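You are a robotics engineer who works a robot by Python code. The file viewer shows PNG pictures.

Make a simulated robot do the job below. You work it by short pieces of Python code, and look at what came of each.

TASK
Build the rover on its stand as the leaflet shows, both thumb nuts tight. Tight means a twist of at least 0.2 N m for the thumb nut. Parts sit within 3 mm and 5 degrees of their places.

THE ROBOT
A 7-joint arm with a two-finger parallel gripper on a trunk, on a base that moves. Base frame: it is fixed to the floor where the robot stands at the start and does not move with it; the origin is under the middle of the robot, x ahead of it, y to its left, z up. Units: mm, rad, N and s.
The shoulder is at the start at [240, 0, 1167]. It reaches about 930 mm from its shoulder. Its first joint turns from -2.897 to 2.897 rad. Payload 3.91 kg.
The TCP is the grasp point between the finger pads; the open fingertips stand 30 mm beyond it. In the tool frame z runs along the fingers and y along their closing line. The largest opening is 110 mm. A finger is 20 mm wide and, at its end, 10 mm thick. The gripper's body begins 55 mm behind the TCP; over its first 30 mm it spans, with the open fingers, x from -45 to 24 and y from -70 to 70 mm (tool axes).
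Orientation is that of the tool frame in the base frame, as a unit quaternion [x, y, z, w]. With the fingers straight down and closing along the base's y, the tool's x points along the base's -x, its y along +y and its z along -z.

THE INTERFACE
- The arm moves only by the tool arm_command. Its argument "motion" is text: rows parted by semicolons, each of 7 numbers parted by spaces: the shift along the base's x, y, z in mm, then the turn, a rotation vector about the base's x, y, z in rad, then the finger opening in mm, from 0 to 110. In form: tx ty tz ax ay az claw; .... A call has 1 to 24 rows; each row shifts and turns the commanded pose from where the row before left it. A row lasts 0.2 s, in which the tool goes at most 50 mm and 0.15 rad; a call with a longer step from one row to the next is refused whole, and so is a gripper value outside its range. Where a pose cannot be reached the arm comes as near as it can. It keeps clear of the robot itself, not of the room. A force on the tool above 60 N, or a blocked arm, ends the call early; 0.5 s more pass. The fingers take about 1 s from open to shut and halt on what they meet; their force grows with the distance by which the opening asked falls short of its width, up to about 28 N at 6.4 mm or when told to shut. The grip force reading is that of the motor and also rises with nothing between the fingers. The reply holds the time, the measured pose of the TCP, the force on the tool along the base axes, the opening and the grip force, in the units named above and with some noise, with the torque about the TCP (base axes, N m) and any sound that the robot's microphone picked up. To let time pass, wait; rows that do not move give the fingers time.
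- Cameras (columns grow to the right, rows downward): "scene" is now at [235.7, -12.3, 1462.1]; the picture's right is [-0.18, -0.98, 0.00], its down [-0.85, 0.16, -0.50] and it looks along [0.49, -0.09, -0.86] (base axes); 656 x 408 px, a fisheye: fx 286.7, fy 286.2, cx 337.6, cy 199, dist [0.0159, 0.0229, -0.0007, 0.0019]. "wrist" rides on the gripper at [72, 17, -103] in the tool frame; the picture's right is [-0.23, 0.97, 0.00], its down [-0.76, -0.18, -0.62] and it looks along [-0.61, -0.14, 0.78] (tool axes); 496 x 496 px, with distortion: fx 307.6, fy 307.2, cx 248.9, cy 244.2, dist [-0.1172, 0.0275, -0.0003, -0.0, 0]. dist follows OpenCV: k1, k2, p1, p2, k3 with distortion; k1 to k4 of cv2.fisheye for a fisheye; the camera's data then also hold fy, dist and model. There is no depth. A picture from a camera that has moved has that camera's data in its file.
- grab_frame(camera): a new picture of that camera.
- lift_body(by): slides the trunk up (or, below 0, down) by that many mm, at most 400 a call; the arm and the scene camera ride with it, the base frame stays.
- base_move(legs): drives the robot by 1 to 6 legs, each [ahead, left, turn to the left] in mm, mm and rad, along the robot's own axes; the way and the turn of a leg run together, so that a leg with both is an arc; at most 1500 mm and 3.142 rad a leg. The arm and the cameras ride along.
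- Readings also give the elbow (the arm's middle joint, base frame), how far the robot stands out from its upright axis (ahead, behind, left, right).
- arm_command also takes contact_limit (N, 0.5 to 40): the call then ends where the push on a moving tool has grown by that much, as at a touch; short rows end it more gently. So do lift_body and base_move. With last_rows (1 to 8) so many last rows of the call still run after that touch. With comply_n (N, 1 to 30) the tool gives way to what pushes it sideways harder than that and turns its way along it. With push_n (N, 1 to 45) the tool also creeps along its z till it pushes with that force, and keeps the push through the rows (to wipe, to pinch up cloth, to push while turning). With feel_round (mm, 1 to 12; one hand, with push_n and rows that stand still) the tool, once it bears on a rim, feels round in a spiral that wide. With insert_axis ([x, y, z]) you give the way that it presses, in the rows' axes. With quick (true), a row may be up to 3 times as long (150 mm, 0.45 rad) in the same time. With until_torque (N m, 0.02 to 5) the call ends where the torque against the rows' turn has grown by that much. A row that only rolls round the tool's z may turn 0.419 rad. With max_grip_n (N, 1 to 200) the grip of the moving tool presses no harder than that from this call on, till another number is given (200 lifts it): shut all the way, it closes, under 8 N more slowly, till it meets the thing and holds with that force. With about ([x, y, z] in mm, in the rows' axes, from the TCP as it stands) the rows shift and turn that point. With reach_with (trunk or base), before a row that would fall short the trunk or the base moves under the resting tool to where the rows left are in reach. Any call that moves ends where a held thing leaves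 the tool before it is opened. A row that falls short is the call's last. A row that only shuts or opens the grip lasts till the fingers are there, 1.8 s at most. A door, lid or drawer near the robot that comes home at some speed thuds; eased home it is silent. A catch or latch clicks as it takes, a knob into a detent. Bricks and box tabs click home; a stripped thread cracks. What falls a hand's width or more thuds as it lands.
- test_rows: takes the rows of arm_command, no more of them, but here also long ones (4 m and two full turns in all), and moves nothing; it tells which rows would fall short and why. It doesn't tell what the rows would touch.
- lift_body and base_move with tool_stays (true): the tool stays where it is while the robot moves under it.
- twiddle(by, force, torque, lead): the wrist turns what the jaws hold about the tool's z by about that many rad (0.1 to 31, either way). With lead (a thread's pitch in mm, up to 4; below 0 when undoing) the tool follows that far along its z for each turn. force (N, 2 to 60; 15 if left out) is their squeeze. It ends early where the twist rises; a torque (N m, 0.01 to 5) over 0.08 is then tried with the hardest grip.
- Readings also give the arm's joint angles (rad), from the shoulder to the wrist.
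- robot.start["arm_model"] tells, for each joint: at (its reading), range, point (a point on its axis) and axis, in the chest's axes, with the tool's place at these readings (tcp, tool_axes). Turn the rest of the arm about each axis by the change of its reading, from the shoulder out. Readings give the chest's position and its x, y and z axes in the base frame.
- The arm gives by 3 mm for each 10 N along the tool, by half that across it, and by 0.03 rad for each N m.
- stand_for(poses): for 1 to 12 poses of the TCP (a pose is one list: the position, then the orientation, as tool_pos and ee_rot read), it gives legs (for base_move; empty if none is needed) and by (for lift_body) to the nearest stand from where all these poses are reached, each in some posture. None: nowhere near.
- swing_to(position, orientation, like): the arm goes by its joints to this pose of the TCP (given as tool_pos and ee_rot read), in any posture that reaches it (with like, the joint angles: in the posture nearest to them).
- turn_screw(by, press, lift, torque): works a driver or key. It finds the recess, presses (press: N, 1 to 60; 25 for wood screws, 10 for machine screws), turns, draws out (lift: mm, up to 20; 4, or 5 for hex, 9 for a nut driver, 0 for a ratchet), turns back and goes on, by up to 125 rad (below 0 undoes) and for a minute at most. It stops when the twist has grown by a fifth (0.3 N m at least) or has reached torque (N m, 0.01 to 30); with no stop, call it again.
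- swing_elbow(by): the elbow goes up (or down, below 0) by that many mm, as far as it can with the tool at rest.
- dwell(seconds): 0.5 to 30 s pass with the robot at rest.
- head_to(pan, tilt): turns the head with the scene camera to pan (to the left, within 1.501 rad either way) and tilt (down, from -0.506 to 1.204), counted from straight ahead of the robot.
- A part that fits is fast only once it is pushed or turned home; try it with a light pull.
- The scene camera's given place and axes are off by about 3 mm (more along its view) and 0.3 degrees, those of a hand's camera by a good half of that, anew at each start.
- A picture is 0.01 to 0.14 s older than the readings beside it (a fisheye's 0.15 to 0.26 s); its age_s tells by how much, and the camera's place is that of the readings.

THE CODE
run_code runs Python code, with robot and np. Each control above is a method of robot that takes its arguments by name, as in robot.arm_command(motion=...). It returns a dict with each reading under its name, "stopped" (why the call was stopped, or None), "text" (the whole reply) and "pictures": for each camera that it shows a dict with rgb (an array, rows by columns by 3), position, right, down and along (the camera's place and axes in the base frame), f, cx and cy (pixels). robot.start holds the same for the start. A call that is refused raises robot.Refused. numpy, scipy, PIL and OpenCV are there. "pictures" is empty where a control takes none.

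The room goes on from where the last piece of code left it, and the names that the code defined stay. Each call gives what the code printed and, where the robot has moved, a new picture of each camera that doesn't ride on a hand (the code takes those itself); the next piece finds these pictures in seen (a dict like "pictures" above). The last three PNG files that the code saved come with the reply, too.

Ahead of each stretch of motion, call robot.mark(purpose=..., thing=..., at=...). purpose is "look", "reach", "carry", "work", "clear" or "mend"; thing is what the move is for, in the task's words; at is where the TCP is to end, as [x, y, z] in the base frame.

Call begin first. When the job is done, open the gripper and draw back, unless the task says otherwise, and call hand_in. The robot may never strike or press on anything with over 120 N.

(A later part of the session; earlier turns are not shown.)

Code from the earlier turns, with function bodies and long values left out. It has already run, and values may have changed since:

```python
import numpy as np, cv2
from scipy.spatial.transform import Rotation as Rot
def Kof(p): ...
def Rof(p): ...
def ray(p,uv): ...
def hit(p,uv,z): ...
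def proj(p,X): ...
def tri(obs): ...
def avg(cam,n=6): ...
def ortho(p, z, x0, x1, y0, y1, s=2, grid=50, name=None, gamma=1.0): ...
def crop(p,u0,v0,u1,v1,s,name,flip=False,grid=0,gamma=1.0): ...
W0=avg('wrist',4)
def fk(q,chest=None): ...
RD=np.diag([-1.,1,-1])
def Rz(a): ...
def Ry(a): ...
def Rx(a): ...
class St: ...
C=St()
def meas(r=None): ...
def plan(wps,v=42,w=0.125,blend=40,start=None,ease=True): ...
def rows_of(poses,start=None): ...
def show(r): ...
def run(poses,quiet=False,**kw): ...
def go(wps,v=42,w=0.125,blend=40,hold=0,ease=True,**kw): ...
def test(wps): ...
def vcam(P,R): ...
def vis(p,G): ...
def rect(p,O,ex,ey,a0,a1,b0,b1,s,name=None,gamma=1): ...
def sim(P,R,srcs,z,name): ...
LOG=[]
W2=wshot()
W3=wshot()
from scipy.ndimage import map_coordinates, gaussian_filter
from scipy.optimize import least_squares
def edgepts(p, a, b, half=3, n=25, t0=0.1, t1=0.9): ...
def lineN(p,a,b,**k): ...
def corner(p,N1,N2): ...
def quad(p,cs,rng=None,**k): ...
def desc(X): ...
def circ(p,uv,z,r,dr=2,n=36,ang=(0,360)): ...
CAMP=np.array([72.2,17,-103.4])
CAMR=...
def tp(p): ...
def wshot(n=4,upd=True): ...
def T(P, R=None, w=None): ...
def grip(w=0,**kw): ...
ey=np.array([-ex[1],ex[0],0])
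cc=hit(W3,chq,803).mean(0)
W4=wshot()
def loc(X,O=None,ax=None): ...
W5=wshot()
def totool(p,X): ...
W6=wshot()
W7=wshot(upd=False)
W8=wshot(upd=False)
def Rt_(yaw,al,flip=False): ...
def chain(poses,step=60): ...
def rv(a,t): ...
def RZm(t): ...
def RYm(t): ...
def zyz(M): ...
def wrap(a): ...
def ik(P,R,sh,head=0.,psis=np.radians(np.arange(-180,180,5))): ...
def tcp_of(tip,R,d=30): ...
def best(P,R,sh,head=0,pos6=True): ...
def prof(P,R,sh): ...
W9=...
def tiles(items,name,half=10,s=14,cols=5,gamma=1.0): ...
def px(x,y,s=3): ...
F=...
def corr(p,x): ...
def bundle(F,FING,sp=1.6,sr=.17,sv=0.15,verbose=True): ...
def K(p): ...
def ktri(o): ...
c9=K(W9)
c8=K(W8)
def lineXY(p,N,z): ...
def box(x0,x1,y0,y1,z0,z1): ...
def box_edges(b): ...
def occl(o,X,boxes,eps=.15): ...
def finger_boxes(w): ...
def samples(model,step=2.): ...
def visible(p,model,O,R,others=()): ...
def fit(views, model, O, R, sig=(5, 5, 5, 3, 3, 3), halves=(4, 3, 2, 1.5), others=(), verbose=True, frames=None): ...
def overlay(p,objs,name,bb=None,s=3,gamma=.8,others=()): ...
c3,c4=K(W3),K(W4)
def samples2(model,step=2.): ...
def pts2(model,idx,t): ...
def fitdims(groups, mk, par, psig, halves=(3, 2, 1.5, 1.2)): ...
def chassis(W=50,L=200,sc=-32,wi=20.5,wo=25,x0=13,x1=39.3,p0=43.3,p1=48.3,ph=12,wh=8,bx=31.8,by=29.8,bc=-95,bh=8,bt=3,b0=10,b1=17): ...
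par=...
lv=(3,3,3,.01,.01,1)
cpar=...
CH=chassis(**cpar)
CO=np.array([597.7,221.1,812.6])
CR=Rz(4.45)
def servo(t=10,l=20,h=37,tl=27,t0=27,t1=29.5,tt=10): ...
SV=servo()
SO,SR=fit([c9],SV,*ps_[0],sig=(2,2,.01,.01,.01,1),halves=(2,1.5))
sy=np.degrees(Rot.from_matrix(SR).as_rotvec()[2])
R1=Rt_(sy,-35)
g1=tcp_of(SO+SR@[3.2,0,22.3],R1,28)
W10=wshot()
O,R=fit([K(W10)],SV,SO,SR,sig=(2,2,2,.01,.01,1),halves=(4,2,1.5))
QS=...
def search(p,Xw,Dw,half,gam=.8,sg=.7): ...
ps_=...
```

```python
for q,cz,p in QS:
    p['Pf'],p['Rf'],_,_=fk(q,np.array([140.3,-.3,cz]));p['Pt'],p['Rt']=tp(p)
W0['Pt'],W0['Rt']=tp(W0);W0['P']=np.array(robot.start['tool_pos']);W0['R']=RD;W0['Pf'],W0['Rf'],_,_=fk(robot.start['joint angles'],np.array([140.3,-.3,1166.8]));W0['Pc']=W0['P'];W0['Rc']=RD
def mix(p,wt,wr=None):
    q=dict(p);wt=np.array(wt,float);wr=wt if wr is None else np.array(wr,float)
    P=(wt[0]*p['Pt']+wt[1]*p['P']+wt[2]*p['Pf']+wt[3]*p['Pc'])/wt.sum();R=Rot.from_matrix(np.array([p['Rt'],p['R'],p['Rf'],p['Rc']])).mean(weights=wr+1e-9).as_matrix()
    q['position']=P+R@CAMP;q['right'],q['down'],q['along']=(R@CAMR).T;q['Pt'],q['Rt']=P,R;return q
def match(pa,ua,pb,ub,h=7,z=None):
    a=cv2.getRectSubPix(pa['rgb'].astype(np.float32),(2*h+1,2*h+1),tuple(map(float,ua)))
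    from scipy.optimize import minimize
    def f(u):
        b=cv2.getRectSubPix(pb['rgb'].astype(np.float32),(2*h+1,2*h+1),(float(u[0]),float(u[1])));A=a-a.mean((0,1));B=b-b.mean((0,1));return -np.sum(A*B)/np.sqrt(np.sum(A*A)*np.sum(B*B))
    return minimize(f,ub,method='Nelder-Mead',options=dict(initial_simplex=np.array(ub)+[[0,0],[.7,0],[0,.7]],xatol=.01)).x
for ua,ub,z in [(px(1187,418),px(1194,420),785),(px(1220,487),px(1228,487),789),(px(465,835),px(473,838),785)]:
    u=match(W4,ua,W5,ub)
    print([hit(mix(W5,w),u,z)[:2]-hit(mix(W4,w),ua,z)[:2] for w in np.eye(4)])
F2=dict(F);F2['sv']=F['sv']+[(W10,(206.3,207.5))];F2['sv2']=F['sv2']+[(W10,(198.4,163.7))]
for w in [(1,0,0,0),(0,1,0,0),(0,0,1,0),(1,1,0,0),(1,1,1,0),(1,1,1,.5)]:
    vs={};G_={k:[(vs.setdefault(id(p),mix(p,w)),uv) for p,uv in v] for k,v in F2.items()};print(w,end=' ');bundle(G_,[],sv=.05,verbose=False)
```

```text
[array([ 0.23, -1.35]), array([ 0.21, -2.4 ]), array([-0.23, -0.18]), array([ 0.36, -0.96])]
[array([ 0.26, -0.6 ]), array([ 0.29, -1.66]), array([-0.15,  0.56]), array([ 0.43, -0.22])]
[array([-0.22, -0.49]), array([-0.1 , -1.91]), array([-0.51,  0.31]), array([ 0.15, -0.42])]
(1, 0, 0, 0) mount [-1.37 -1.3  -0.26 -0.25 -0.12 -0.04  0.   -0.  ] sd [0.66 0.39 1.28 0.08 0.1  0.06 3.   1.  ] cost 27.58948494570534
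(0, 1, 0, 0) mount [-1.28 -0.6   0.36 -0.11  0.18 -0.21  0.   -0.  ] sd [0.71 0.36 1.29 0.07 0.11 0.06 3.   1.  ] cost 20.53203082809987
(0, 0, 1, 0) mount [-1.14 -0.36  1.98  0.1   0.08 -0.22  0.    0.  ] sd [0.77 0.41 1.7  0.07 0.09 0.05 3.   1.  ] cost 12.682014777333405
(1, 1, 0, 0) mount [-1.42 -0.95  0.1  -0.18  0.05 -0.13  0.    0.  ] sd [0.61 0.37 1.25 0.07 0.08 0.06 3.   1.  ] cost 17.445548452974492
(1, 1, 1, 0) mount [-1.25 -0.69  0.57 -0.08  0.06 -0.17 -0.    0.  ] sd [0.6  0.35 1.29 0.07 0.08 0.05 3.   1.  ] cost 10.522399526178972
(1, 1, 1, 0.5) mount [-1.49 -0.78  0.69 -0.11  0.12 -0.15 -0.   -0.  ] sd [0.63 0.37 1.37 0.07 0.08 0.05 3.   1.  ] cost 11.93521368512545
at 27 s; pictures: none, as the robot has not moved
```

```python
WT=(1,1,1.6,.3)
vs={};G_={k:[(vs.setdefault(id(p),mix(p,WT)),uv) for p,uv in v] for k,v in F2.items()}
FING=[(110,[(133.2,199.5),(149.5,231.3),(366.9,150.0),(366.7,187.7)]),(74.2,[(167,191.5),(181.7,224.7),(326.8,158.0),(328.7,196.3)])]
MX,XF=bundle(G_,FING,sv=.3)
def K(p): return p if p.get('cal') else {**corr(mix(p,WT),MX),'cal':True}
def wshot(n=4,upd=True):
    p=avg('wrist',n);r=C.last;p['P'],p['R']=meas();p['Pc']=C.P.copy();p['Rc']=C.R.copy();p['w']=r['width'];p['r']={k:v for k,v in r.items() if k not in('pictures','text')}
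    bx,by,hd=r['robot x, y, heading'];H=Rz(np.degrees(hd-.002));ch=np.array([bx,by,0])+H@[139.6,.3,0]+[0,0,r['chest position'][2]]
    Pf,Rf,_,_=fk(r['joint angles'],np.zeros(3));p['Pf'],p['Rf']=ch+H@Pf,H@Rf
    p['Pt'],p['Rt']=tp(p);LOG.append(p);q=K(p)
    if upd: C.dP=q['Pt']-C.P;C.dR=q['Rt']@C.R.T
    print('est',q['Pt'],'est-cmd',q['Pt']-C.P,np.degrees(Rot.from_matrix(q['Rt']@C.R.T).as_rotvec()),'| cam',p['Pt']-q['Pt'],'read',p['P']-q['Pt'],'fk',p['Pf']-q['Pt'])
    return q
for p in (W8,): p['Pf'],p['Rf'],_,_=fk([0.799,1.234,-1.766,2.142,-1.955,1.595,-0.279],np.array([140.3,-.3,1168.8]))
c3,c4,c8,c9,c10=[K(p) for p in (W3,W4,W8,W9,W10)]
cpar,ps_=fitdims([([c3,c4],[761.5,428.1,802.3],Rz(4.2),lv),([c8],CO,CR,lv),([c9],CO,CR,lv)],chassis,cpar,1.,halves=(3,2,2))
for c in (c3,c9,c10): fit([c],SV,SO,SR,sig=(2,2,10,.01,.01,1),halves=(3,2,2))
spar,sp_=fitdims([([c3,c9,c10],SO,SR,(2,2,2,.01,.01,2))],servo,dict(t=10,l=20,h=37,tl=27,t0=27,t1=29.5,tt=10),.7,halves=(2,2,2))
```

```text
mount [-1.91 -0.94  2.68 -0.04  0.11 -0.17  0.85 -1.03] sd [0.57 0.25 1.22 0.08 0.1  0.07 0.35 0.72] cost 12.950767188645624
view shifts [ 0.06  0.05  0.11 -0.06 -0.   -0.33 -0.03  0.02 -0.02 -0.11 -0.06  0.12  0.05 -0.05  0.02 -0.01  0.11  0.    0.1  -0.06  0.01]
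pin1 [598.1  210.96 814.59] [-0.09 -0.03 -0.09  0.06]
pin2 [640.77  75.74 813.28] [-0.05 -0.08 -0.03 -0.02 -0.13  0.04]
scr1 [652.63 158.5  787.14] [ 0.  0.  0. -0.]
scr2 [654.22 136.59 786.74] [ 0.11  0.06  0.11 -0.07]
dh [781.35 157.03 799.73] [ 0.12  0.09  0.14 -0.08]
dc [738.76 170.48 798.71] [ 0.19  0.12  0.22 -0.12]
sv [698.76 274.26 817.74] [ 0.22  0.13  0.23 -0.11 -0.03  0.03]
sv2 [682.59 263.33 818.39] [ 0.15  0.08  0.16 -0.04 -0.03 -0.  ]
bat [589.4  319.38 792.81] [ 0.2   0.05  0.03 -0.15  0.72 -0.02]
bat2 [589.2  377.13 792.65] [-0.39  0.06 -0.32  0.13  0.3  -0.07]
pl1 [658.53 166.58 783.58] [-0.32 -0.08 -0.21 -0.05 -0.49  0.37]
pl2 [661.78 127.53 783.83] [ 0.  0.  0. -0.]
chc [726.91 225.68 800.25] [ 0.01  0.01 -0.02 -0.01]
st1 [638.46 223.68 804.11] [ 0.03  0.01 -0.05 -0.02]
st0 [555.33 217.02 803.75] [ 0.02 -0.1  -0.41  0.01]
h2 [805.4  283.   798.95] [ 0.01 -0.   -0.01  0.  ]
svb [698.55 274.89 781.31] [-0.19 -0.08  0.13  0.05]
post [764.67 396.5  839.71] [-0.   -0.    0.    0.01]
f110 None [ 0.03 -0.37  0.26 -0.14 -0.42  0.13 -0.    1.41]
f74 None [-0.17 -0.03 -0.32  0.09 -0.22 -0.17  1.12 -0.32]
{'W': 49.58, 'L': 199.25, 'sc': -32.6, 'wi': 20.51, 'wo': 25.07, 'x0': 13.21, 'x1': 39.0, 'p0': 43.59, 'p1': 48.48, 'ph': 9.21, 'wh': 9.32, 'bx': 31.66, 'by': 29.68, 'bc': -96.28, 'bh': 6.97, 'bt': 2.91, 'b0': 10.09, 'b1': 16.16} rms 0.71
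[761.4  428.38 799.98] [0.   0.   4.28]
[596.34 220.94 810.03] [-0.   0.   4.7]
[597.56 221.16 810.52] [-0.    0.    4.47]
fit [679.16 285.2  780.89] shift [-0.84  0.27 -3.47 -0.    0.    0.38] sd [0.25 0.35 0.57 0.01 0.01 0.32] n 122 rms 0.48
fit [679.6  284.29 780.32] shift [-0.4  -0.64 -4.04 -0.    0.    0.15] sd [0.06 0.06 0.41 0.01 0.01 0.21] n 178 rms 0.78
fit [679.37 284.49 779.75] shift [-0.63 -0.44 -4.61  0.   -0.   -0.04] sd [0.05 0.05 0.26 0.01 0.01 0.15] n 141 rms 0.78
{'t': 9.9, 'l': 19.6, 'h': 36.98, 'tl': 26.76, 't0': 27.45, 't1': 30.2, 'tt': 10.01} rms 0.79
[679.37 284.66 780.54] [ 0.   -0.   35.11]
at 27 s; pictures: none, as the robot has not moved
```

```python
ZT=780.8
SV=servo(t=9.9,l=19.8,h=37,tl=26.9,t0=27.4,t1=30)
SO,SR=fit([c3,c9,c10],SV,*sp_[0],sig=(2,2,1,.01,.01,1),halves=(2,2))
sy=np.degrees(Rot.from_matrix(SR).as_rotvec()[2]);R1=Rt_(sy,-35);g1=tcp_of(SO+SR@[3.0,0,22.3],R1,29.3)
C.dP=c10['Pt']-C.P;C.dR=c10['Rt']@C.R.T;print(g1-c10['Pt'],sy)
Pc,Rc,_=T(g1,R1)
r=run([(Pc,Rc,62.),(Pc,Rc,44.),(Pc,Rc,44.),(Pc,Rc,44.)])
c11=wshot()
O,R=fit([c11],SV,SO,SR,sig=(2,2,.5,.01,.01,1),halves=(4,2,2))
print('tip in servo frame',(c11['Pt']+c11['Rt'][:,2]*29.3-O)@R)
overlay(c11,[(SV,O,R)],'b.png',bb=(130,100,380,280),s=5,gamma=.6)
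```

```text
fit [679.38 284.55 780.33] shift [ 0.01 -0.11 -0.21  0.   -0.    0.01] sd [0.03 0.04 0.12 0.01 0.01 0.11] n 433 rms 0.81
[-3.13 -0.37 -0.67] 35.12280850241245
t 28.6 P [695.1 297.3 828. ] err [1.11 0.85 0.73] rot err [-0.41  0.05 -0.19] F [-0.1, 0.1, -0.4] T [-0.05, 0.01, -0.01] w 52.7 g 25.0 
  q [-0.155, 1.401, -1.82, 0.86, -1.299, 1.834, -2.723] elbow [583.1, 90.2, 1100.5] chest z 1168.9 stopped None
   ['mean force: [0.34, 0.2, 0.28]', "joints allow a turn about the tool's z of: [5.934, -0.175]"]
est [695.17 297.04 827.37] est-cmd [1.19 0.59 0.1 ] [-0.33  0.06 -0.22] | cam [-0.22 -0.5   0.73] read [-0.07  0.26  0.63] fk [ 0.41  0.26 -0.83]
fit [678.55 285.14 780.33] shift [-0.83  0.59 -0.    0.   -0.    0.41] sd [0.04 0.05 0.24 0.01 0.01 0.13] n 146 rms 0.74
tip in servo frame [ 3.65  0.03 23.04]
at 29 s; pictures: scene, b.png
```

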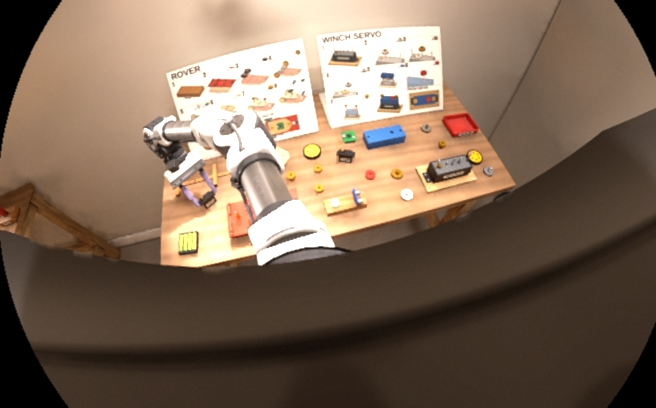

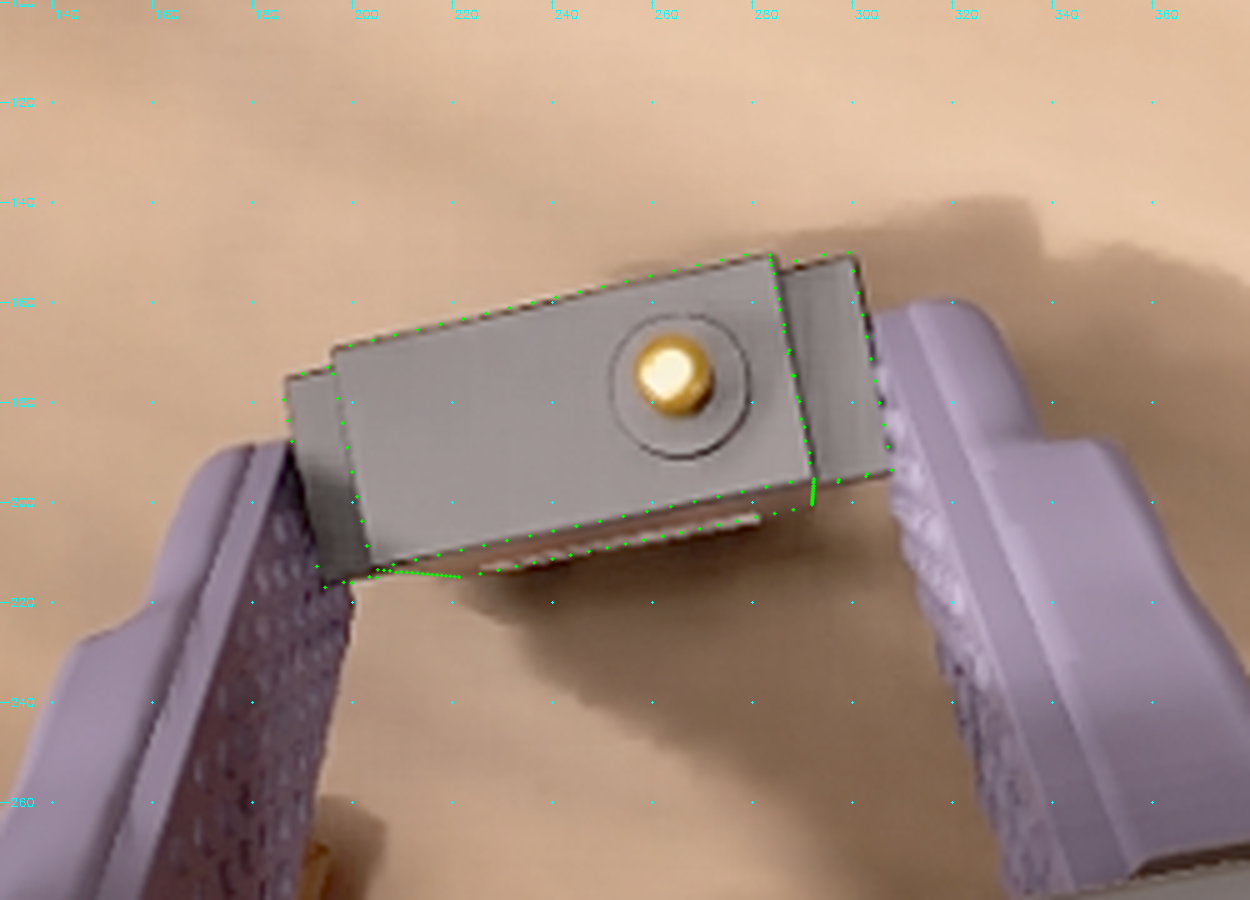

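```python
CH=chassis(**cpar);CO=np.array([597.2,221.0,810.]);CR=Rz(4.5)
def inhand(c,O,R): return (O-c['Pt'])@c['Rt'],c['Rt'].T@R
def toolfor(Ow,Rw,hO,hR): Rt=Rw@hR.T;return Ow-Rt@hO,Rt
hO,hR=inhand(c11,O,R)
def seat(side,CO,CR):
    # servo frame in the chassis: its z (shaft) points outward, its y to the rear
    Rl=np.array([[0,0,-side],[0,1,0],[side,0,0]]).T
    return CO+CR@[side*(41.35-28.7),cpar['sc'],9.95],CR@Rl
Ow,Rw=seat(-1,CO,CR);Pp,Rp=toolfor(Ow,Rw,hO,hR);print(Pp,Rp,np.linalg.det(Rw))
BS=np.array([60,-170,0.])
midP=np.array([530,345,905.]);midR=Rt_(10,25)
test([(C.P+[-10,0,45],None),(midP,midR),(Pp+[0,0,45]-BS,Rp),(Pp-BS,Rp)])
for nm,tip,yaw,al in [('caster',[610,-75,805],-86,0),('sensor',[610,-140,810],4,0),('sensor',[610,-140,810],-86,0),('nut',[660,-38,790],4,0),('nutp',[601,188,845],4,0),('bat',[560,350,790],-86,0),('board',[840,-160,790],-86,0)]:
    R_=Rt_(yaw,al);print('%6s'%nm,prof(tcp_of(tip,R_),R_,[300,-170,1167]))
```

```text
[540.25 183.84 840.4 ] [[-0.57 -0.07  0.82]
 [-0.03  1.    0.06]
 [-0.82  0.01 -0.57]] 0.9999999999999998
every row is in reach
caster  0.15  0.23  0.23  0.23  0.23  0.11 -0.05 -0.24 -0.58 -0.24 -0.05  0.11  0.23  0.23  0.23  0.23  0.15
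sensor  0.14  0.19  0.19  0.19  0.19  0.10 -0.06 -0.23 -0.58 -0.23 -0.06  0.10  0.19  0.19  0.19  0.19  0.14
sensor  0.14  0.19  0.19  0.17  0.11  0.05 -0.06 -0.23 -0.58 -0.23 -0.06  0.10  0.19  0.19  0.19  0.19  0.14
   nut  0.19  0.39  0.43  0.43  0.35  0.17  0.02 -0.26 -0.58 -0.26  0.02  0.17  0.35  0.43  0.43  0.39  0.19
  nutp -0.11 -0.03  0.02  0.03  0.02 -0.05 -0.08 -0.23 -0.58 -0.23 -0.03  0.12  0.30  0.49  0.54  0.34  0.14
   bat  0.31  0.46  0.62  0.61  0.44  0.21 -0.03 -0.30 -0.58 -0.30 -0.03  0.21  0.44  0.61  0.62  0.46  0.31
 board  0.27  0.44  0.58  0.56  0.43  0.22 -0.02 -0.29 -0.58 -0.29 -0.02  0.22  0.43  0.60  0.62  0.44  0.27
at 29 s; pictures: scene
```

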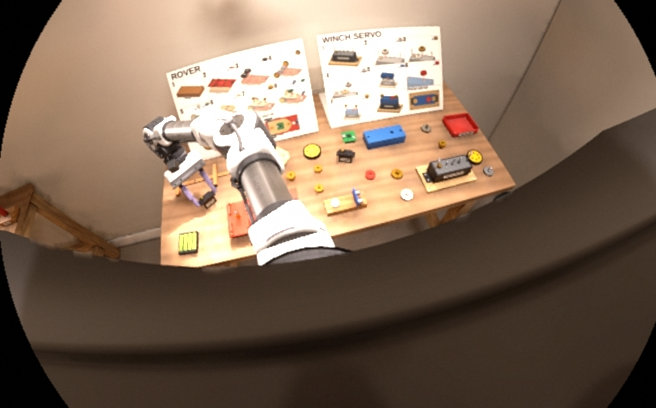

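```python
midP=np.array([500,353,915.]);midR=Rt_(7,38)
robot.mark(purpose='carry',thing='first drive servo',at=Pp.tolist())
r=go([(C.P+[-10,0,55],None),(midP,midR)],w=.13,blend=30)
def sync(r):
    C.last=r;C.P,C.R=meas(r);show(r);print(r['robot x, y, heading'],r['chest position'])
if not r['stopped']:
    r=robot.base_move(legs=[[60,-170,0]]);sync(r)
    c12=wshot()
    overlay(c12,[(SV,c12['Pt']+c12['Rt']@hO,c12['Rt']@hR),(CH,CO,CR)],'b.png',bb=(0,0,496,330),s=3,gamma=.7)
```

```text
t 31.9 P [500.9 352.9 916.1] err [ 0.9 -0.1  1.1] rot err [-0.07  0.11 -0.11] F [0.6, -0.8, -0.7] T [0.05, -0.02, 0.02] w 52.7 g 25.6 
  q [-0.134, 1.733, -1.934, 2.244, -2.169, 1.63, -0.812] elbow [588.5, 77.1, 1215.7] chest z 1168.9 stopped None
   ["joints allow a turn about the tool's z of: [4.189, -2.443]"]
t 34.1 P [560.5 186.2 916.2] err [0. 0. 0.] rot err [0. 0. 0.] F [0.6, -0.2, -0.6] T [0.03, 0.0, 0.02] w 52.7 g 25.5 
  q [-0.136, 1.733, -1.932, 2.244, -2.168, 1.63, -0.813] elbow [648.2, -84.6, 1216.0] chest z 1169.7 stopped None
[58.1, -165.9, -0.004] [198.9, -167.1, 1169.7]
est [560.46 185.61 915.89] est-cmd [-0.04 -0.59 -0.31] [ 0.02  0.11 -0.07] | cam [ 0.81 -0.17 -0.12] read [0.04 0.59 0.31] fk [-0.54 -0.37 -0.17]
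at 34 s; pictures: scene, b.png
```

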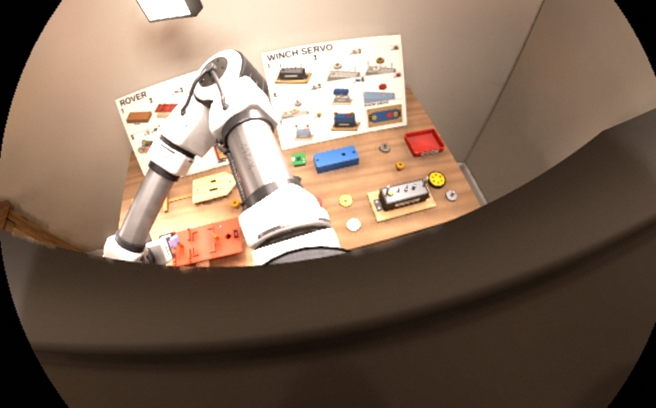

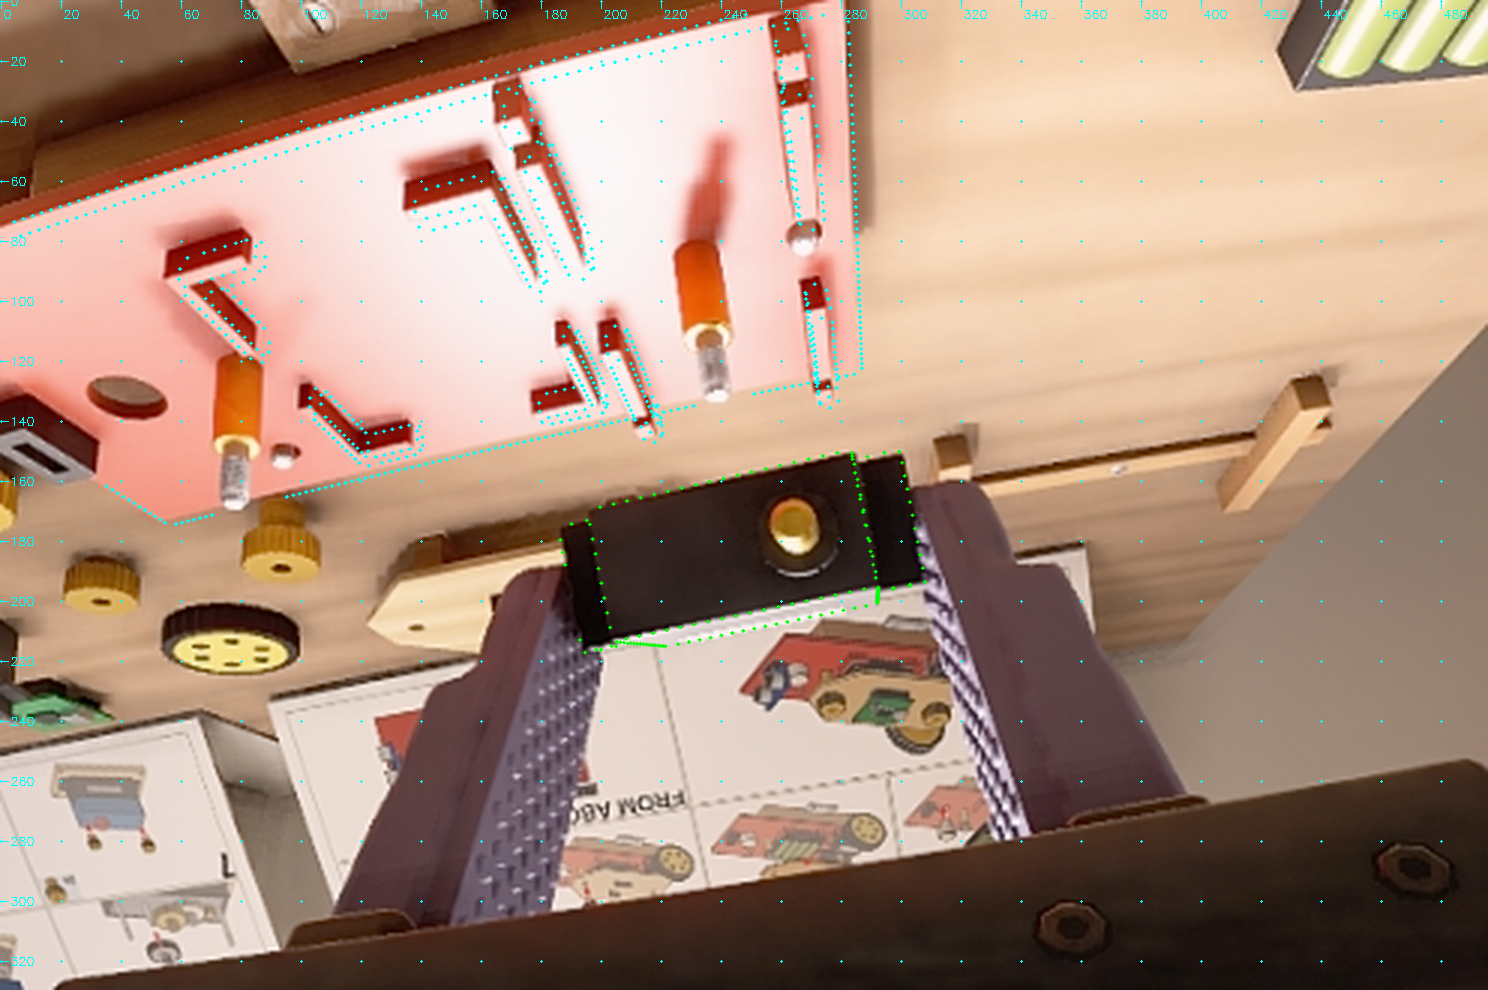

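```python
O,R=fit([c12],CH,CO+[0,-1,-1.5],CR,sig=(3,3,3,.2,.2,1),halves=(4,3,2,2));print(np.degrees(Rot.from_matrix(R).as_rotvec()))
overlay(c12,[(CH,O,R)],'a.png')
CO2,CR2=O,R
Ow,Rw=seat(-1,CO2,CR2);Pp,Rp=toolfor(Ow,Rw,hO,hR);print(Pp)
r=go([T(Pp+[-3,0,42],Rp),T(Pp+[0,0,17],Rp)],v=22,w=.1,blend=15,hold=2)
c13=wshot()
Os,Rs=c13['Pt']+c13['Rt']@hO,c13['Rt']@hR
O,R=fit([c13],CH,CO2,CR2,sig=(2,2,2,.3,.3,.5),halves=(4,3,2,2),others=[(SV,Os,Rs)]);print(np.degrees(Rot.from_matrix(R).as_rotvec()))
Ow,Rw=seat(-1,O,R);print('servo rel seat',(Os-Ow)@R,np.degrees(Rot.from_matrix(Rs@Rw.T).as_rotvec()))
overlay(c13,[(SV,Os,Rs),(CH,O,R)],'b.png',bb=(20,70,340,260),s=5,gamma=.7)
```

```text
fit [594.74 219.86 810.08] shift [-2.46 -0.14  1.58  0.01  0.01 -0.23] sd [0.1  0.02 0.11 0.05 0.05 0.04] n 727 rms 0.70
[0.01 0.01 4.27]
[537.64 182.93 840.48]
t 36.4 P [539.6 182.5 856.7] err [ 1.93 -1.01 -1.09] rot err [-0.07  0.16  0.13] F [0.0, -0.2, -0.6] T [0.0, 0.01, -0.02] w 52.7 g 24.6 
  q [-0.449, 1.71, -2.248, 2.182, -2.32, 1.803, -0.429] elbow [613.1, 13.3, 1194.4] chest z 1166.7 stopped None
   ['mean force: [-0.12, 0.08, -0.7]', "joints allow a turn about the tool's z of: [3.665, -2.793]"]
est [539.08 182.22 856.93] est-cmd [ 1.41 -1.3  -0.87] [-0.02  0.19 -0.05] | cam [0.61 0.09 0.44] read [ 0.52  0.28 -0.23] fk [-0.44 -0.48 -0.3 ]
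fit [593.98 220.   809.02] shift [-0.75  0.14 -1.06  0.03 -0.17  0.12] sd [0.15 0.03 0.06 0.03 0.05 0.05] n 528 rms 0.86
[ 0.04 -0.16  4.4 ]
servo rel seat [ 2.1  -0.97 17.48] [-0.08  0.24 -0.1 ]
at 36 s; pictures: scene, a.png, b.png
```

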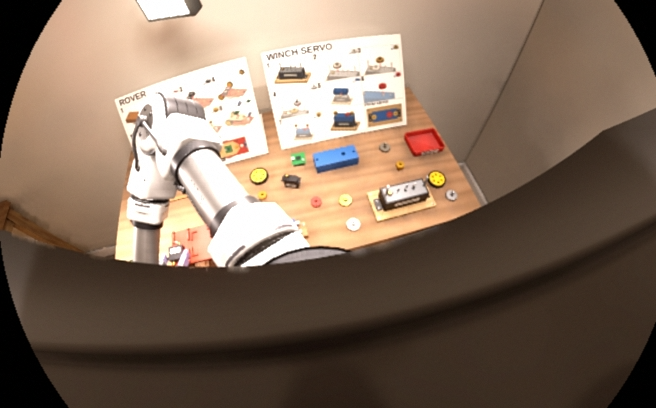

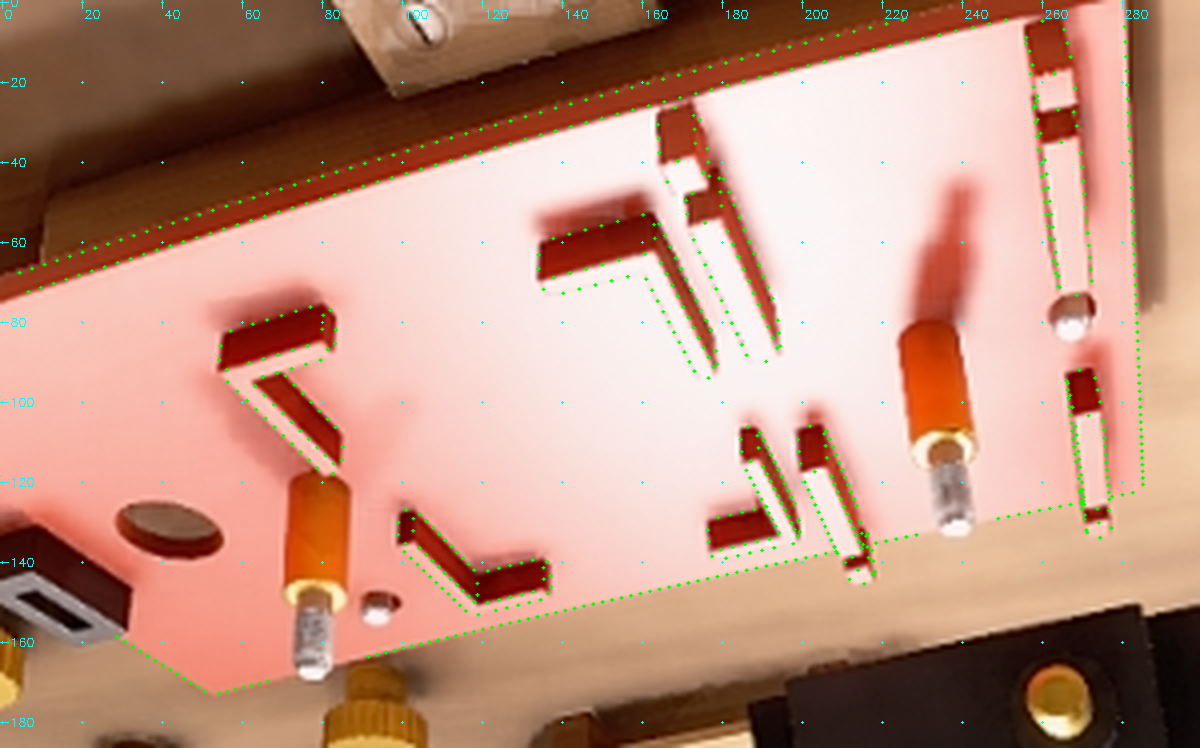

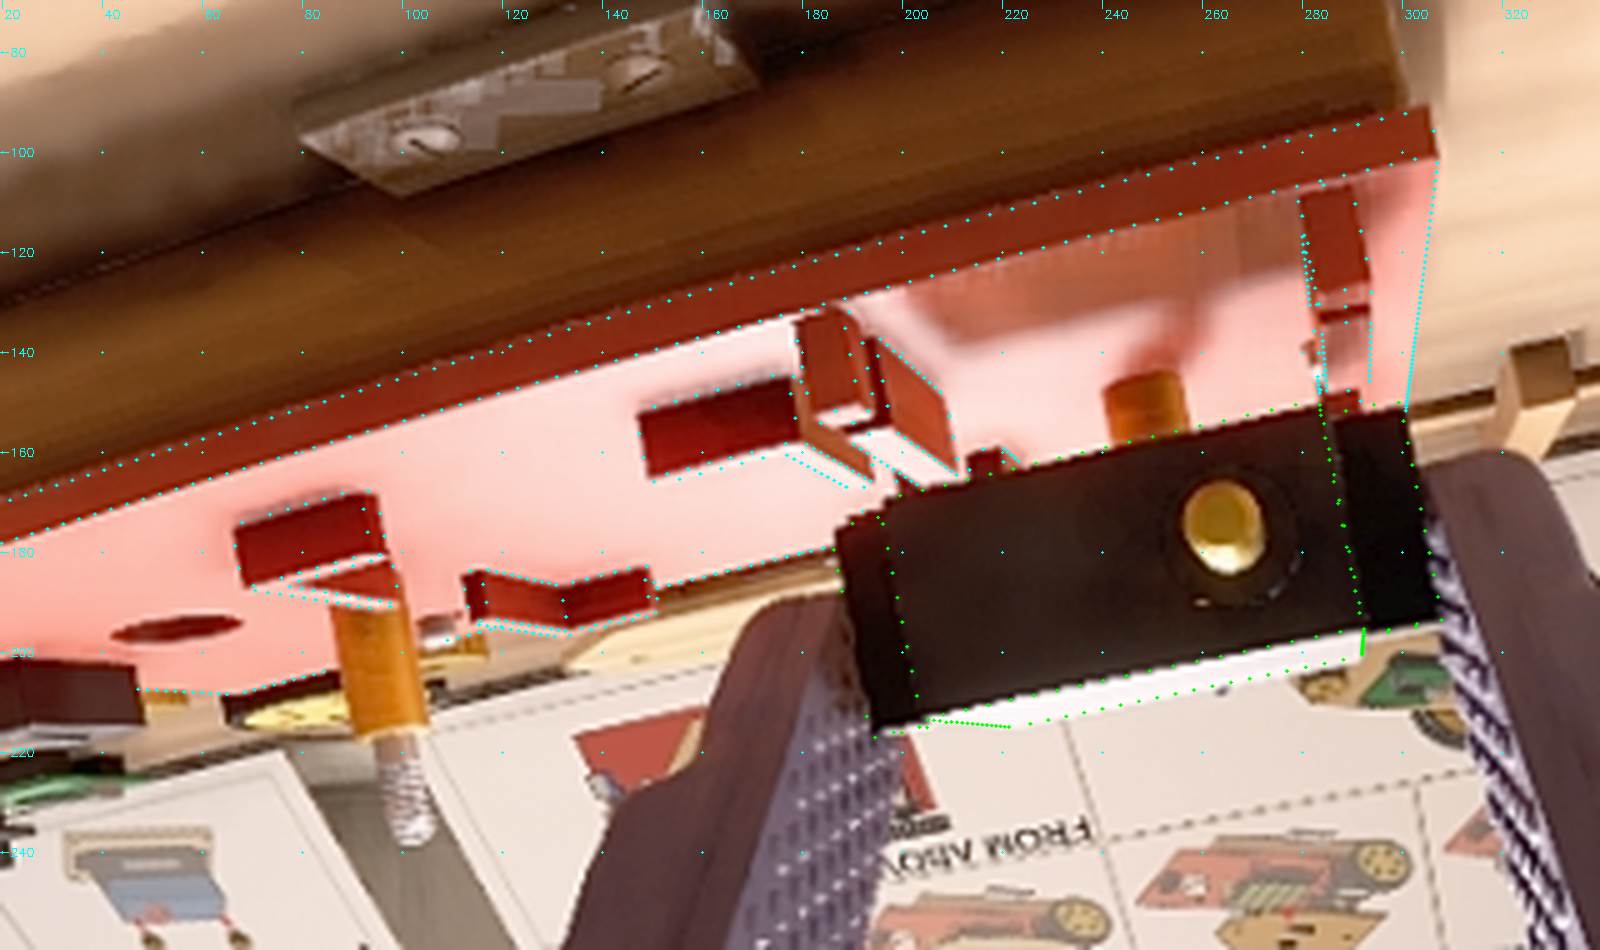

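```python
CO2,CR2=O,R
def servo_rel(c,side,name='b.png',bb=(100,80,340,260)):
    global CO2,CR2
    Os,Rs=c['Pt']+c['Rt']@hO,c['Rt']@hR
    CO2,CR2=fit([c],CH,CO2,CR2,sig=(1,1,1,.3,.3,.3),halves=(4,3,2,2),others=[(SV,Os,Rs)])
    Ow,Rw=seat(side,CO2,CR2);d=(Os-Ow)@CR2;print('servo rel seat',d,np.degrees(Rot.from_matrix(Rs@Rw.T).as_rotvec()))
    overlay(c,[(SV,Os,Rs),(CH,CO2,CR2)],name,bb=bb,s=5,gamma=.7);return d
r=go([(C.P+CR2@[-2.1,.97,-6.3],None)],v=4,ease=False,hold=2)
c14=wshot();d=servo_rel(c14,-1)
```

```text
t 37.3 P [536.6 184.6 852.3] err [1.08 0.28 0.81] rot err [-0.07  0.16  0.13] F [0.2, 0.2, -0.4] T [0.01, -0.01, -0.03] w 52.7 g 25.2 
  q [-0.459, 1.696, -2.257, 2.171, -2.327, 1.806, -0.422] elbow [610.7, 16.3, 1190.5] chest z 1166.7 stopped None
   ['mean force: [-0.13, 0.16, -0.36]', "joints allow a turn about the tool's z of: [3.665, -2.793]"]
est [536.43 183.4  851.34] est-cmd [ 0.9  -0.92 -0.15] [-0.04  0.15 -0.06] | cam [-0.63  0.03 -0.15] read [0.17 1.2  0.96] fk [ 0.46 -0.94 -0.54]
fit [594.27 220.21 809.45] shift [ 0.29  0.2   0.43 -0.01  0.05 -0.03] sd [0.19 0.04 0.08 0.04 0.05 0.07] n 436 rms 0.90
servo rel seat [-0.76  0.2  11.48] [-0.09  0.17 -0.08]
at 37 s; pictures: scene, b.png
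```

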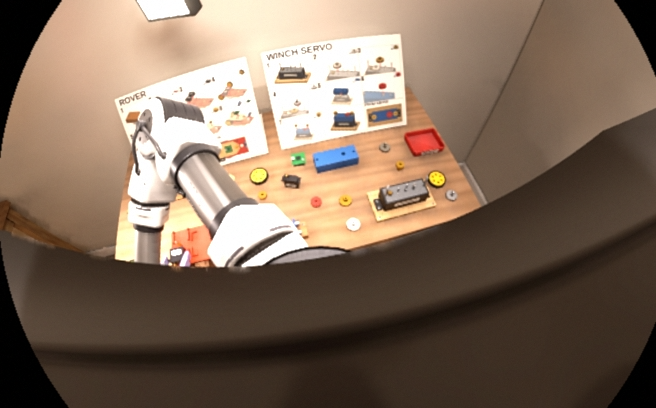

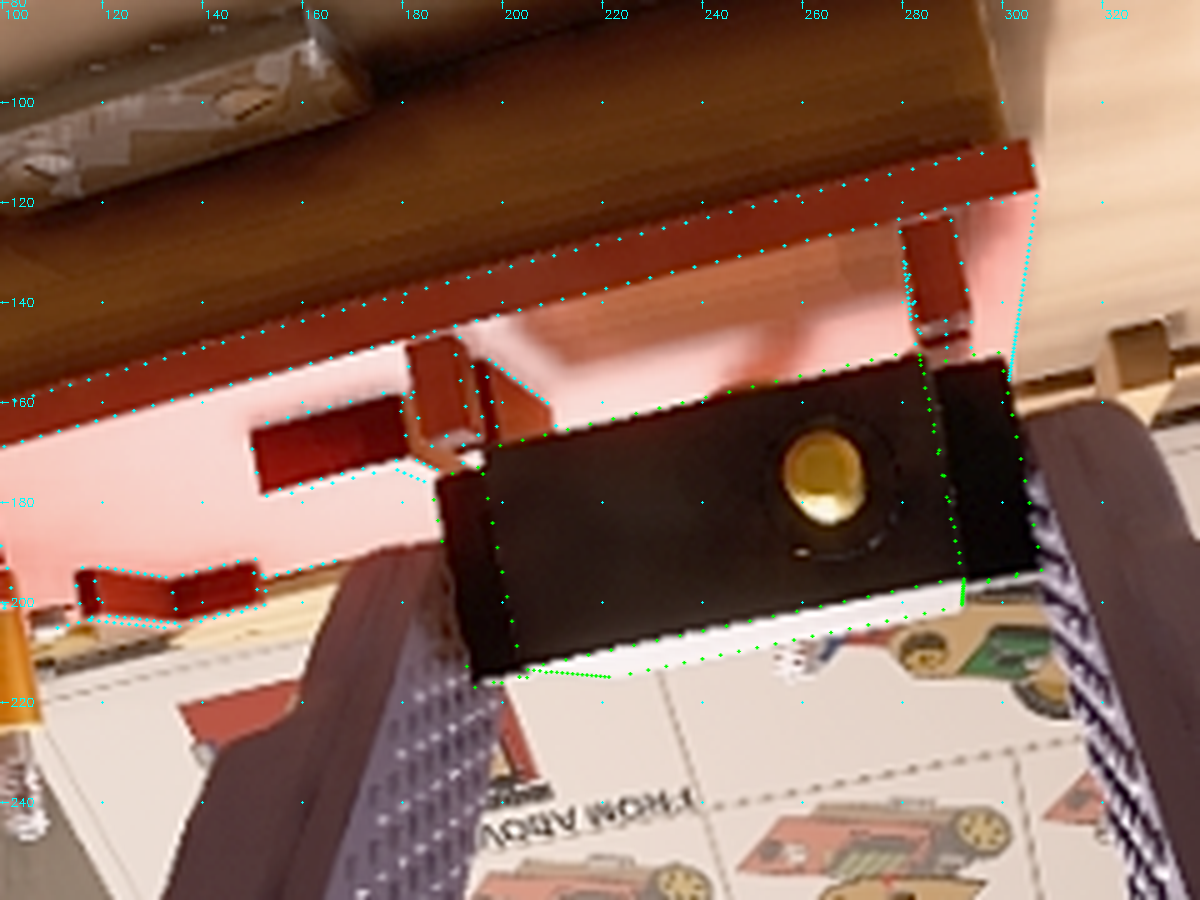

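```python
r=go([(C.P+CR2@[.5,-.2,-2],None),(C.P+CR2@[.5,-.2,-15],None)],v=2.2,blend=0,ease=False,contact_limit=5)
c15=wshot(upd=False);d=servo_rel(c15,-1)
```

```text
t 38.6 P [536.9 186.2 849.1] err [0. 0. 0.] rot err [0. 0. 0.] F [-1.3, 0.4, -0.4] T [0.0, 0.02, -0.01] w 52.7 g 25.3 
  q [-0.463, 1.691, -2.26, 2.164, -2.328, 1.803, -0.421] elbow [607.8, 17.2, 1187.7] chest z 1166.7 stopped stopped in row 4: the force on the tool changed by as much as was asked; the commanded pose now lies on the row's line, as far along as the tool got
   ["joints allow a turn about the tool's z of: [3.665, -2.793]", "stopped in row 4: the force on the tool changed by as much as was asked; the commanded pose now lies on the row's line, as far along as the tool got"]
est [536.8  184.35 848.47] est-cmd [-0.1  -1.85 -0.63] [ 0.02  0.07 -0.19] | cam [ 0.59 -0.98 -0.22] read [0.1  1.85 0.63] fk [-0.45 -0.89 -0.37]
fit [594.57 220.41 809.16] shift [ 0.3   0.21 -0.29  0.05  0.04 -0.02] sd [0.2  0.05 0.08 0.04 0.06 0.08] n 418 rms 0.91
servo rel seat [-0.66  0.94  8.86] [-0.16  0.2  -0.06]
at 39 s; pictures: scene, b.png
```

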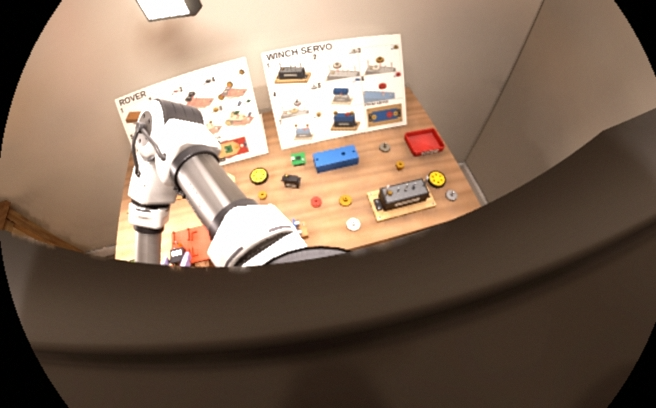

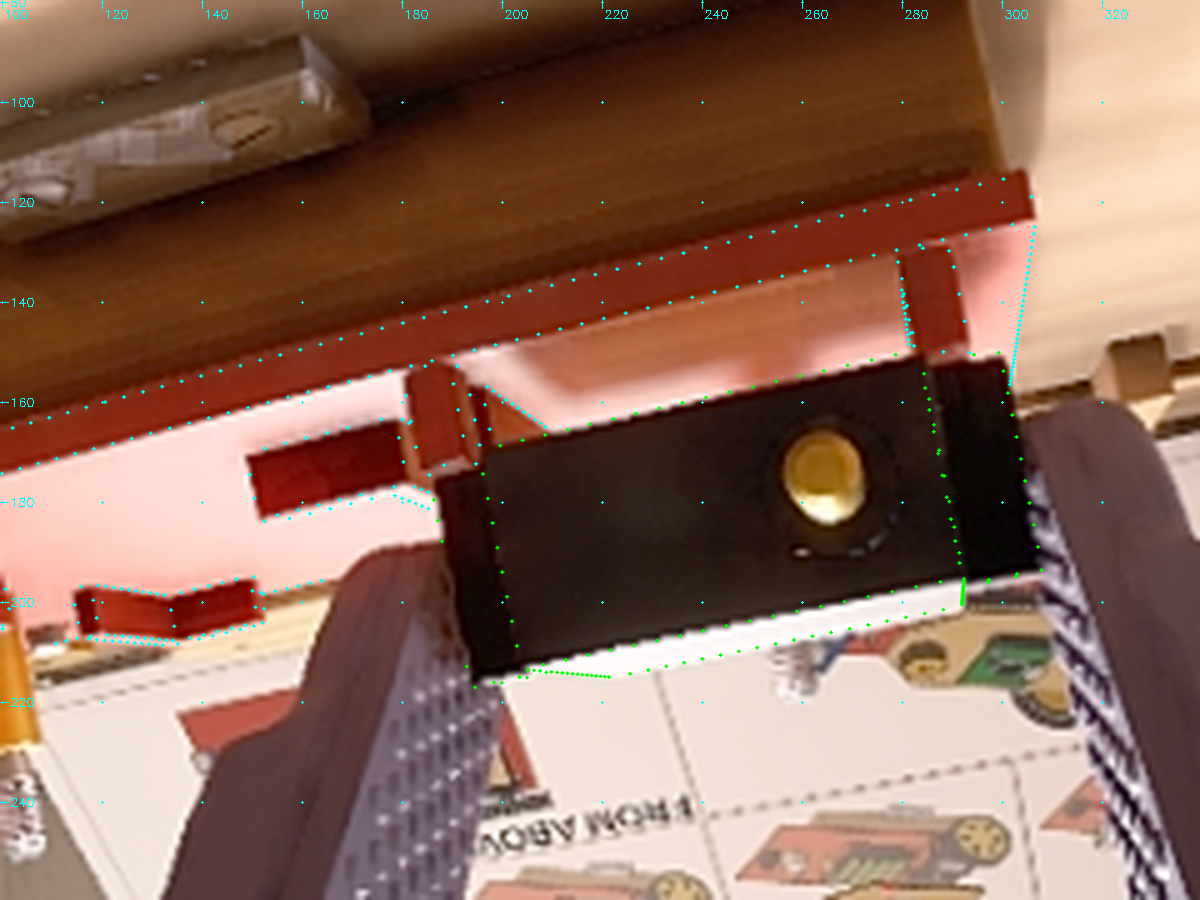

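```python
r=go([(C.P+CR2@[.5,-1.2,.3],None)],v=2,ease=False,hold=1)
c16=wshot(upd=False);d=servo_rel(c16,-1)
if abs(d[1]+.2)<.5:
    r=go([(C.P+[0,0,-12],None)],v=2,ease=False,contact_limit=5)
    c17=wshot(upd=False);d=servo_rel(c17,-1)
```

```text
t 39.7 P [538.5 183.  850.7] err [ 1.01 -2.04  1.3 ] rot err [-0.  0. -0.] F [-0.6, -0.4, -0.1] T [-0.02, 0.01, 0.01] w 52.7 g 25.2 
  q [-0.459, 1.696, -2.26, 2.171, -2.328, 1.803, -0.422] elbow [610.0, 18.5, 1188.0] chest z 1166.7 stopped None
   ["joints allow a turn about the tool's z of: [3.665, -2.793]"]
est [537.52 182.68 850.11] est-cmd [ 0.03 -2.36  0.71] [ 0.01  0.04 -0.15] | cam [-0.33  0.15  0.15] read [0.98 0.32 0.59] fk [-0.4  -0.74 -0.33]
fit [594.42 219.86 808.82] shift [-0.15 -0.55 -0.34 -0.05 -0.    0.  ] sd [0.19 0.04 0.08 0.04 0.06 0.07] n 433 rms 0.92
servo rel seat [ 0.14 -0.22 10.84] [-0.11  0.17 -0.02]
t 41.4 P [537.6 183.1 838.5] err [ 0.11 -1.94  1.1 ] rot err [-0.04 -0.16 -0.15] F [-0.2, 0.6, 2.9] T [-0.09, -0.02, -0.02] w 52.7 g 25.2 
  q [-0.468, 1.676, -2.281, 2.155, -2.346, 1.799, -0.41] elbow [612.5, 16.1, 1184.1] chest z 1166.8 stopped None
   ["joints allow a turn about the tool's z of: [3.665, -2.793]"]
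est [537.68 182.1  838.93] est-cmd [ 0.19 -2.94  1.54] [-0.   -0.06 -0.18] | cam [ 1.02 -0.32  0.58] read [-0.08  1.   -0.43] fk [-0.55 -0.97  0.2 ]
fit [592.42 220.14 808.31] shift [-2.    0.28 -0.51 -0.15 -0.09  0.37] sd [0.24 0.06 0.09 0.04 0.06 0.1 ] n 359 rms 0.94
servo rel seat [ 2.04 -1.24  0.18] [ 0.02  0.16 -0.43]
at 41 s; pictures: scene, b.png
```

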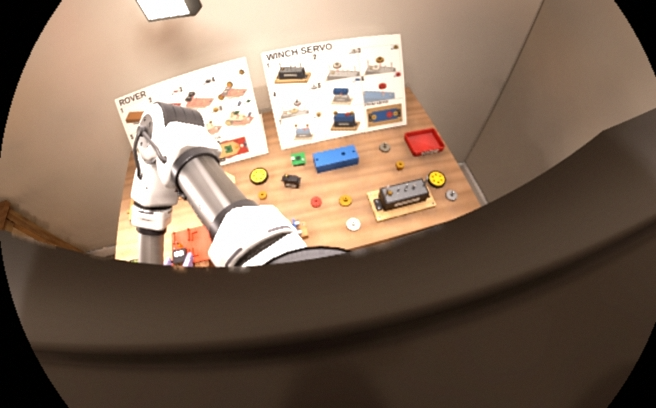

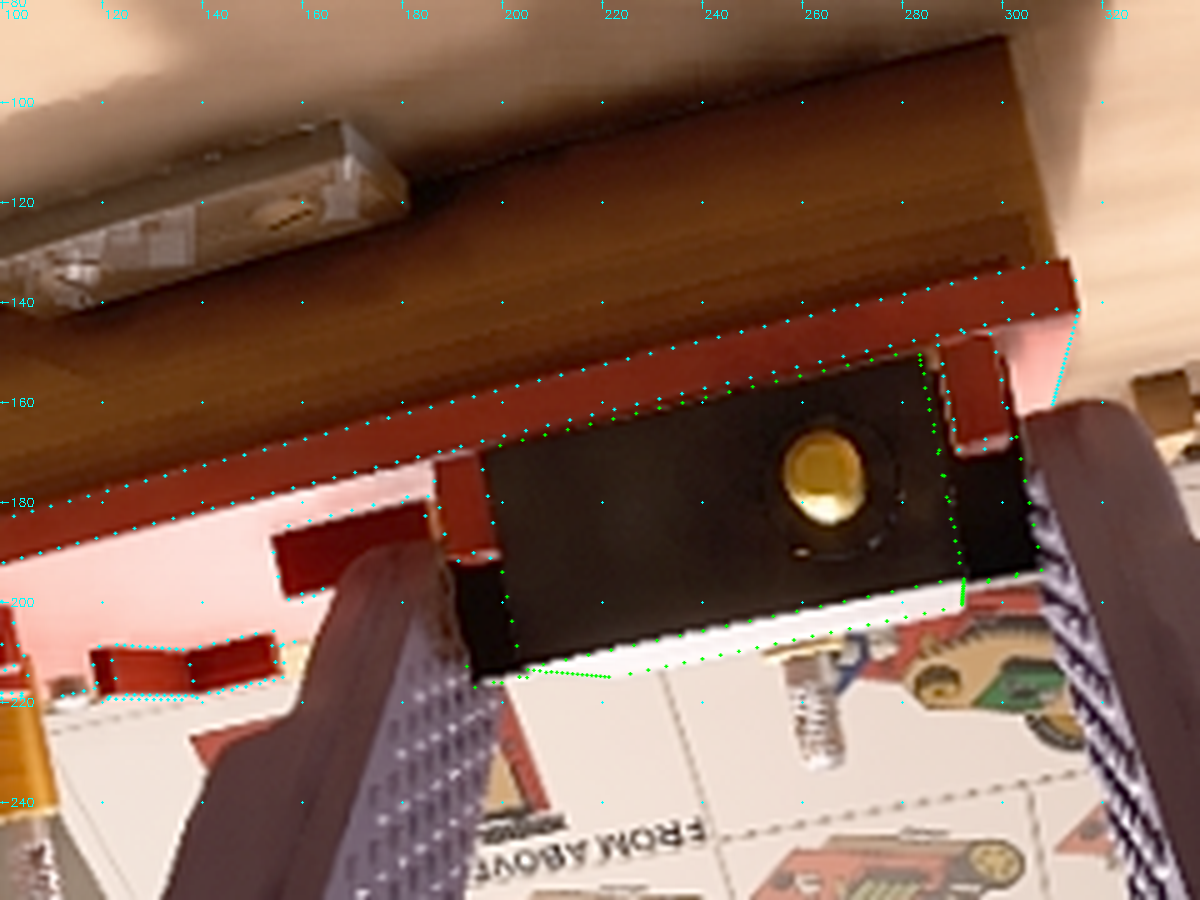

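```python
robot.mark(purpose='work',thing='first drive servo',at=c17['Pt'].tolist())
r=go([(C.P+[0,.4,-5.5],None)],v=2,ease=False,hold=2)
c18=wshot(upd=False);d=servo_rel(c18,-1)
```

```text
t 42.5 P [538.3 182.8 839.8] err [ 0.81 -2.64  7.9 ] rot err [-0.17 -1.03 -0.11] F [3.5, -2.3, 19.4] T [-0.28, -0.38, -0.03] w 52.7 g 25.2 
  q [-0.48, 1.67, -2.29, 2.143, -2.346, 1.813, -0.408] elbow [607.1, 23.7, 1179.9] chest z 1167.5 stopped None
   ['mean force: [2.48, -3.04, 17.99]', "joints allow a turn about the tool's z of: [3.665, -2.793]"]
est [538.03 182.2  838.18] est-cmd [ 0.54 -3.24  6.28] [-0.23 -1.   -0.3 ] | cam [-0.26 -0.2   0.23] read [0.27 0.6  1.62] fk [ 0.09 -0.86  0.02]
fit [593.36 219.87 808.78] shift [ 0.95 -0.26  0.47  0.19 -0.22 -0.1 ] sd [0.24 0.06 0.08 0.04 0.06 0.1 ] n 358 rms 0.96
servo rel seat [ 1.89 -1.02 -0.14] [-0.4  -0.55 -0.45]
at 43 s; pictures: scene, b.png
```

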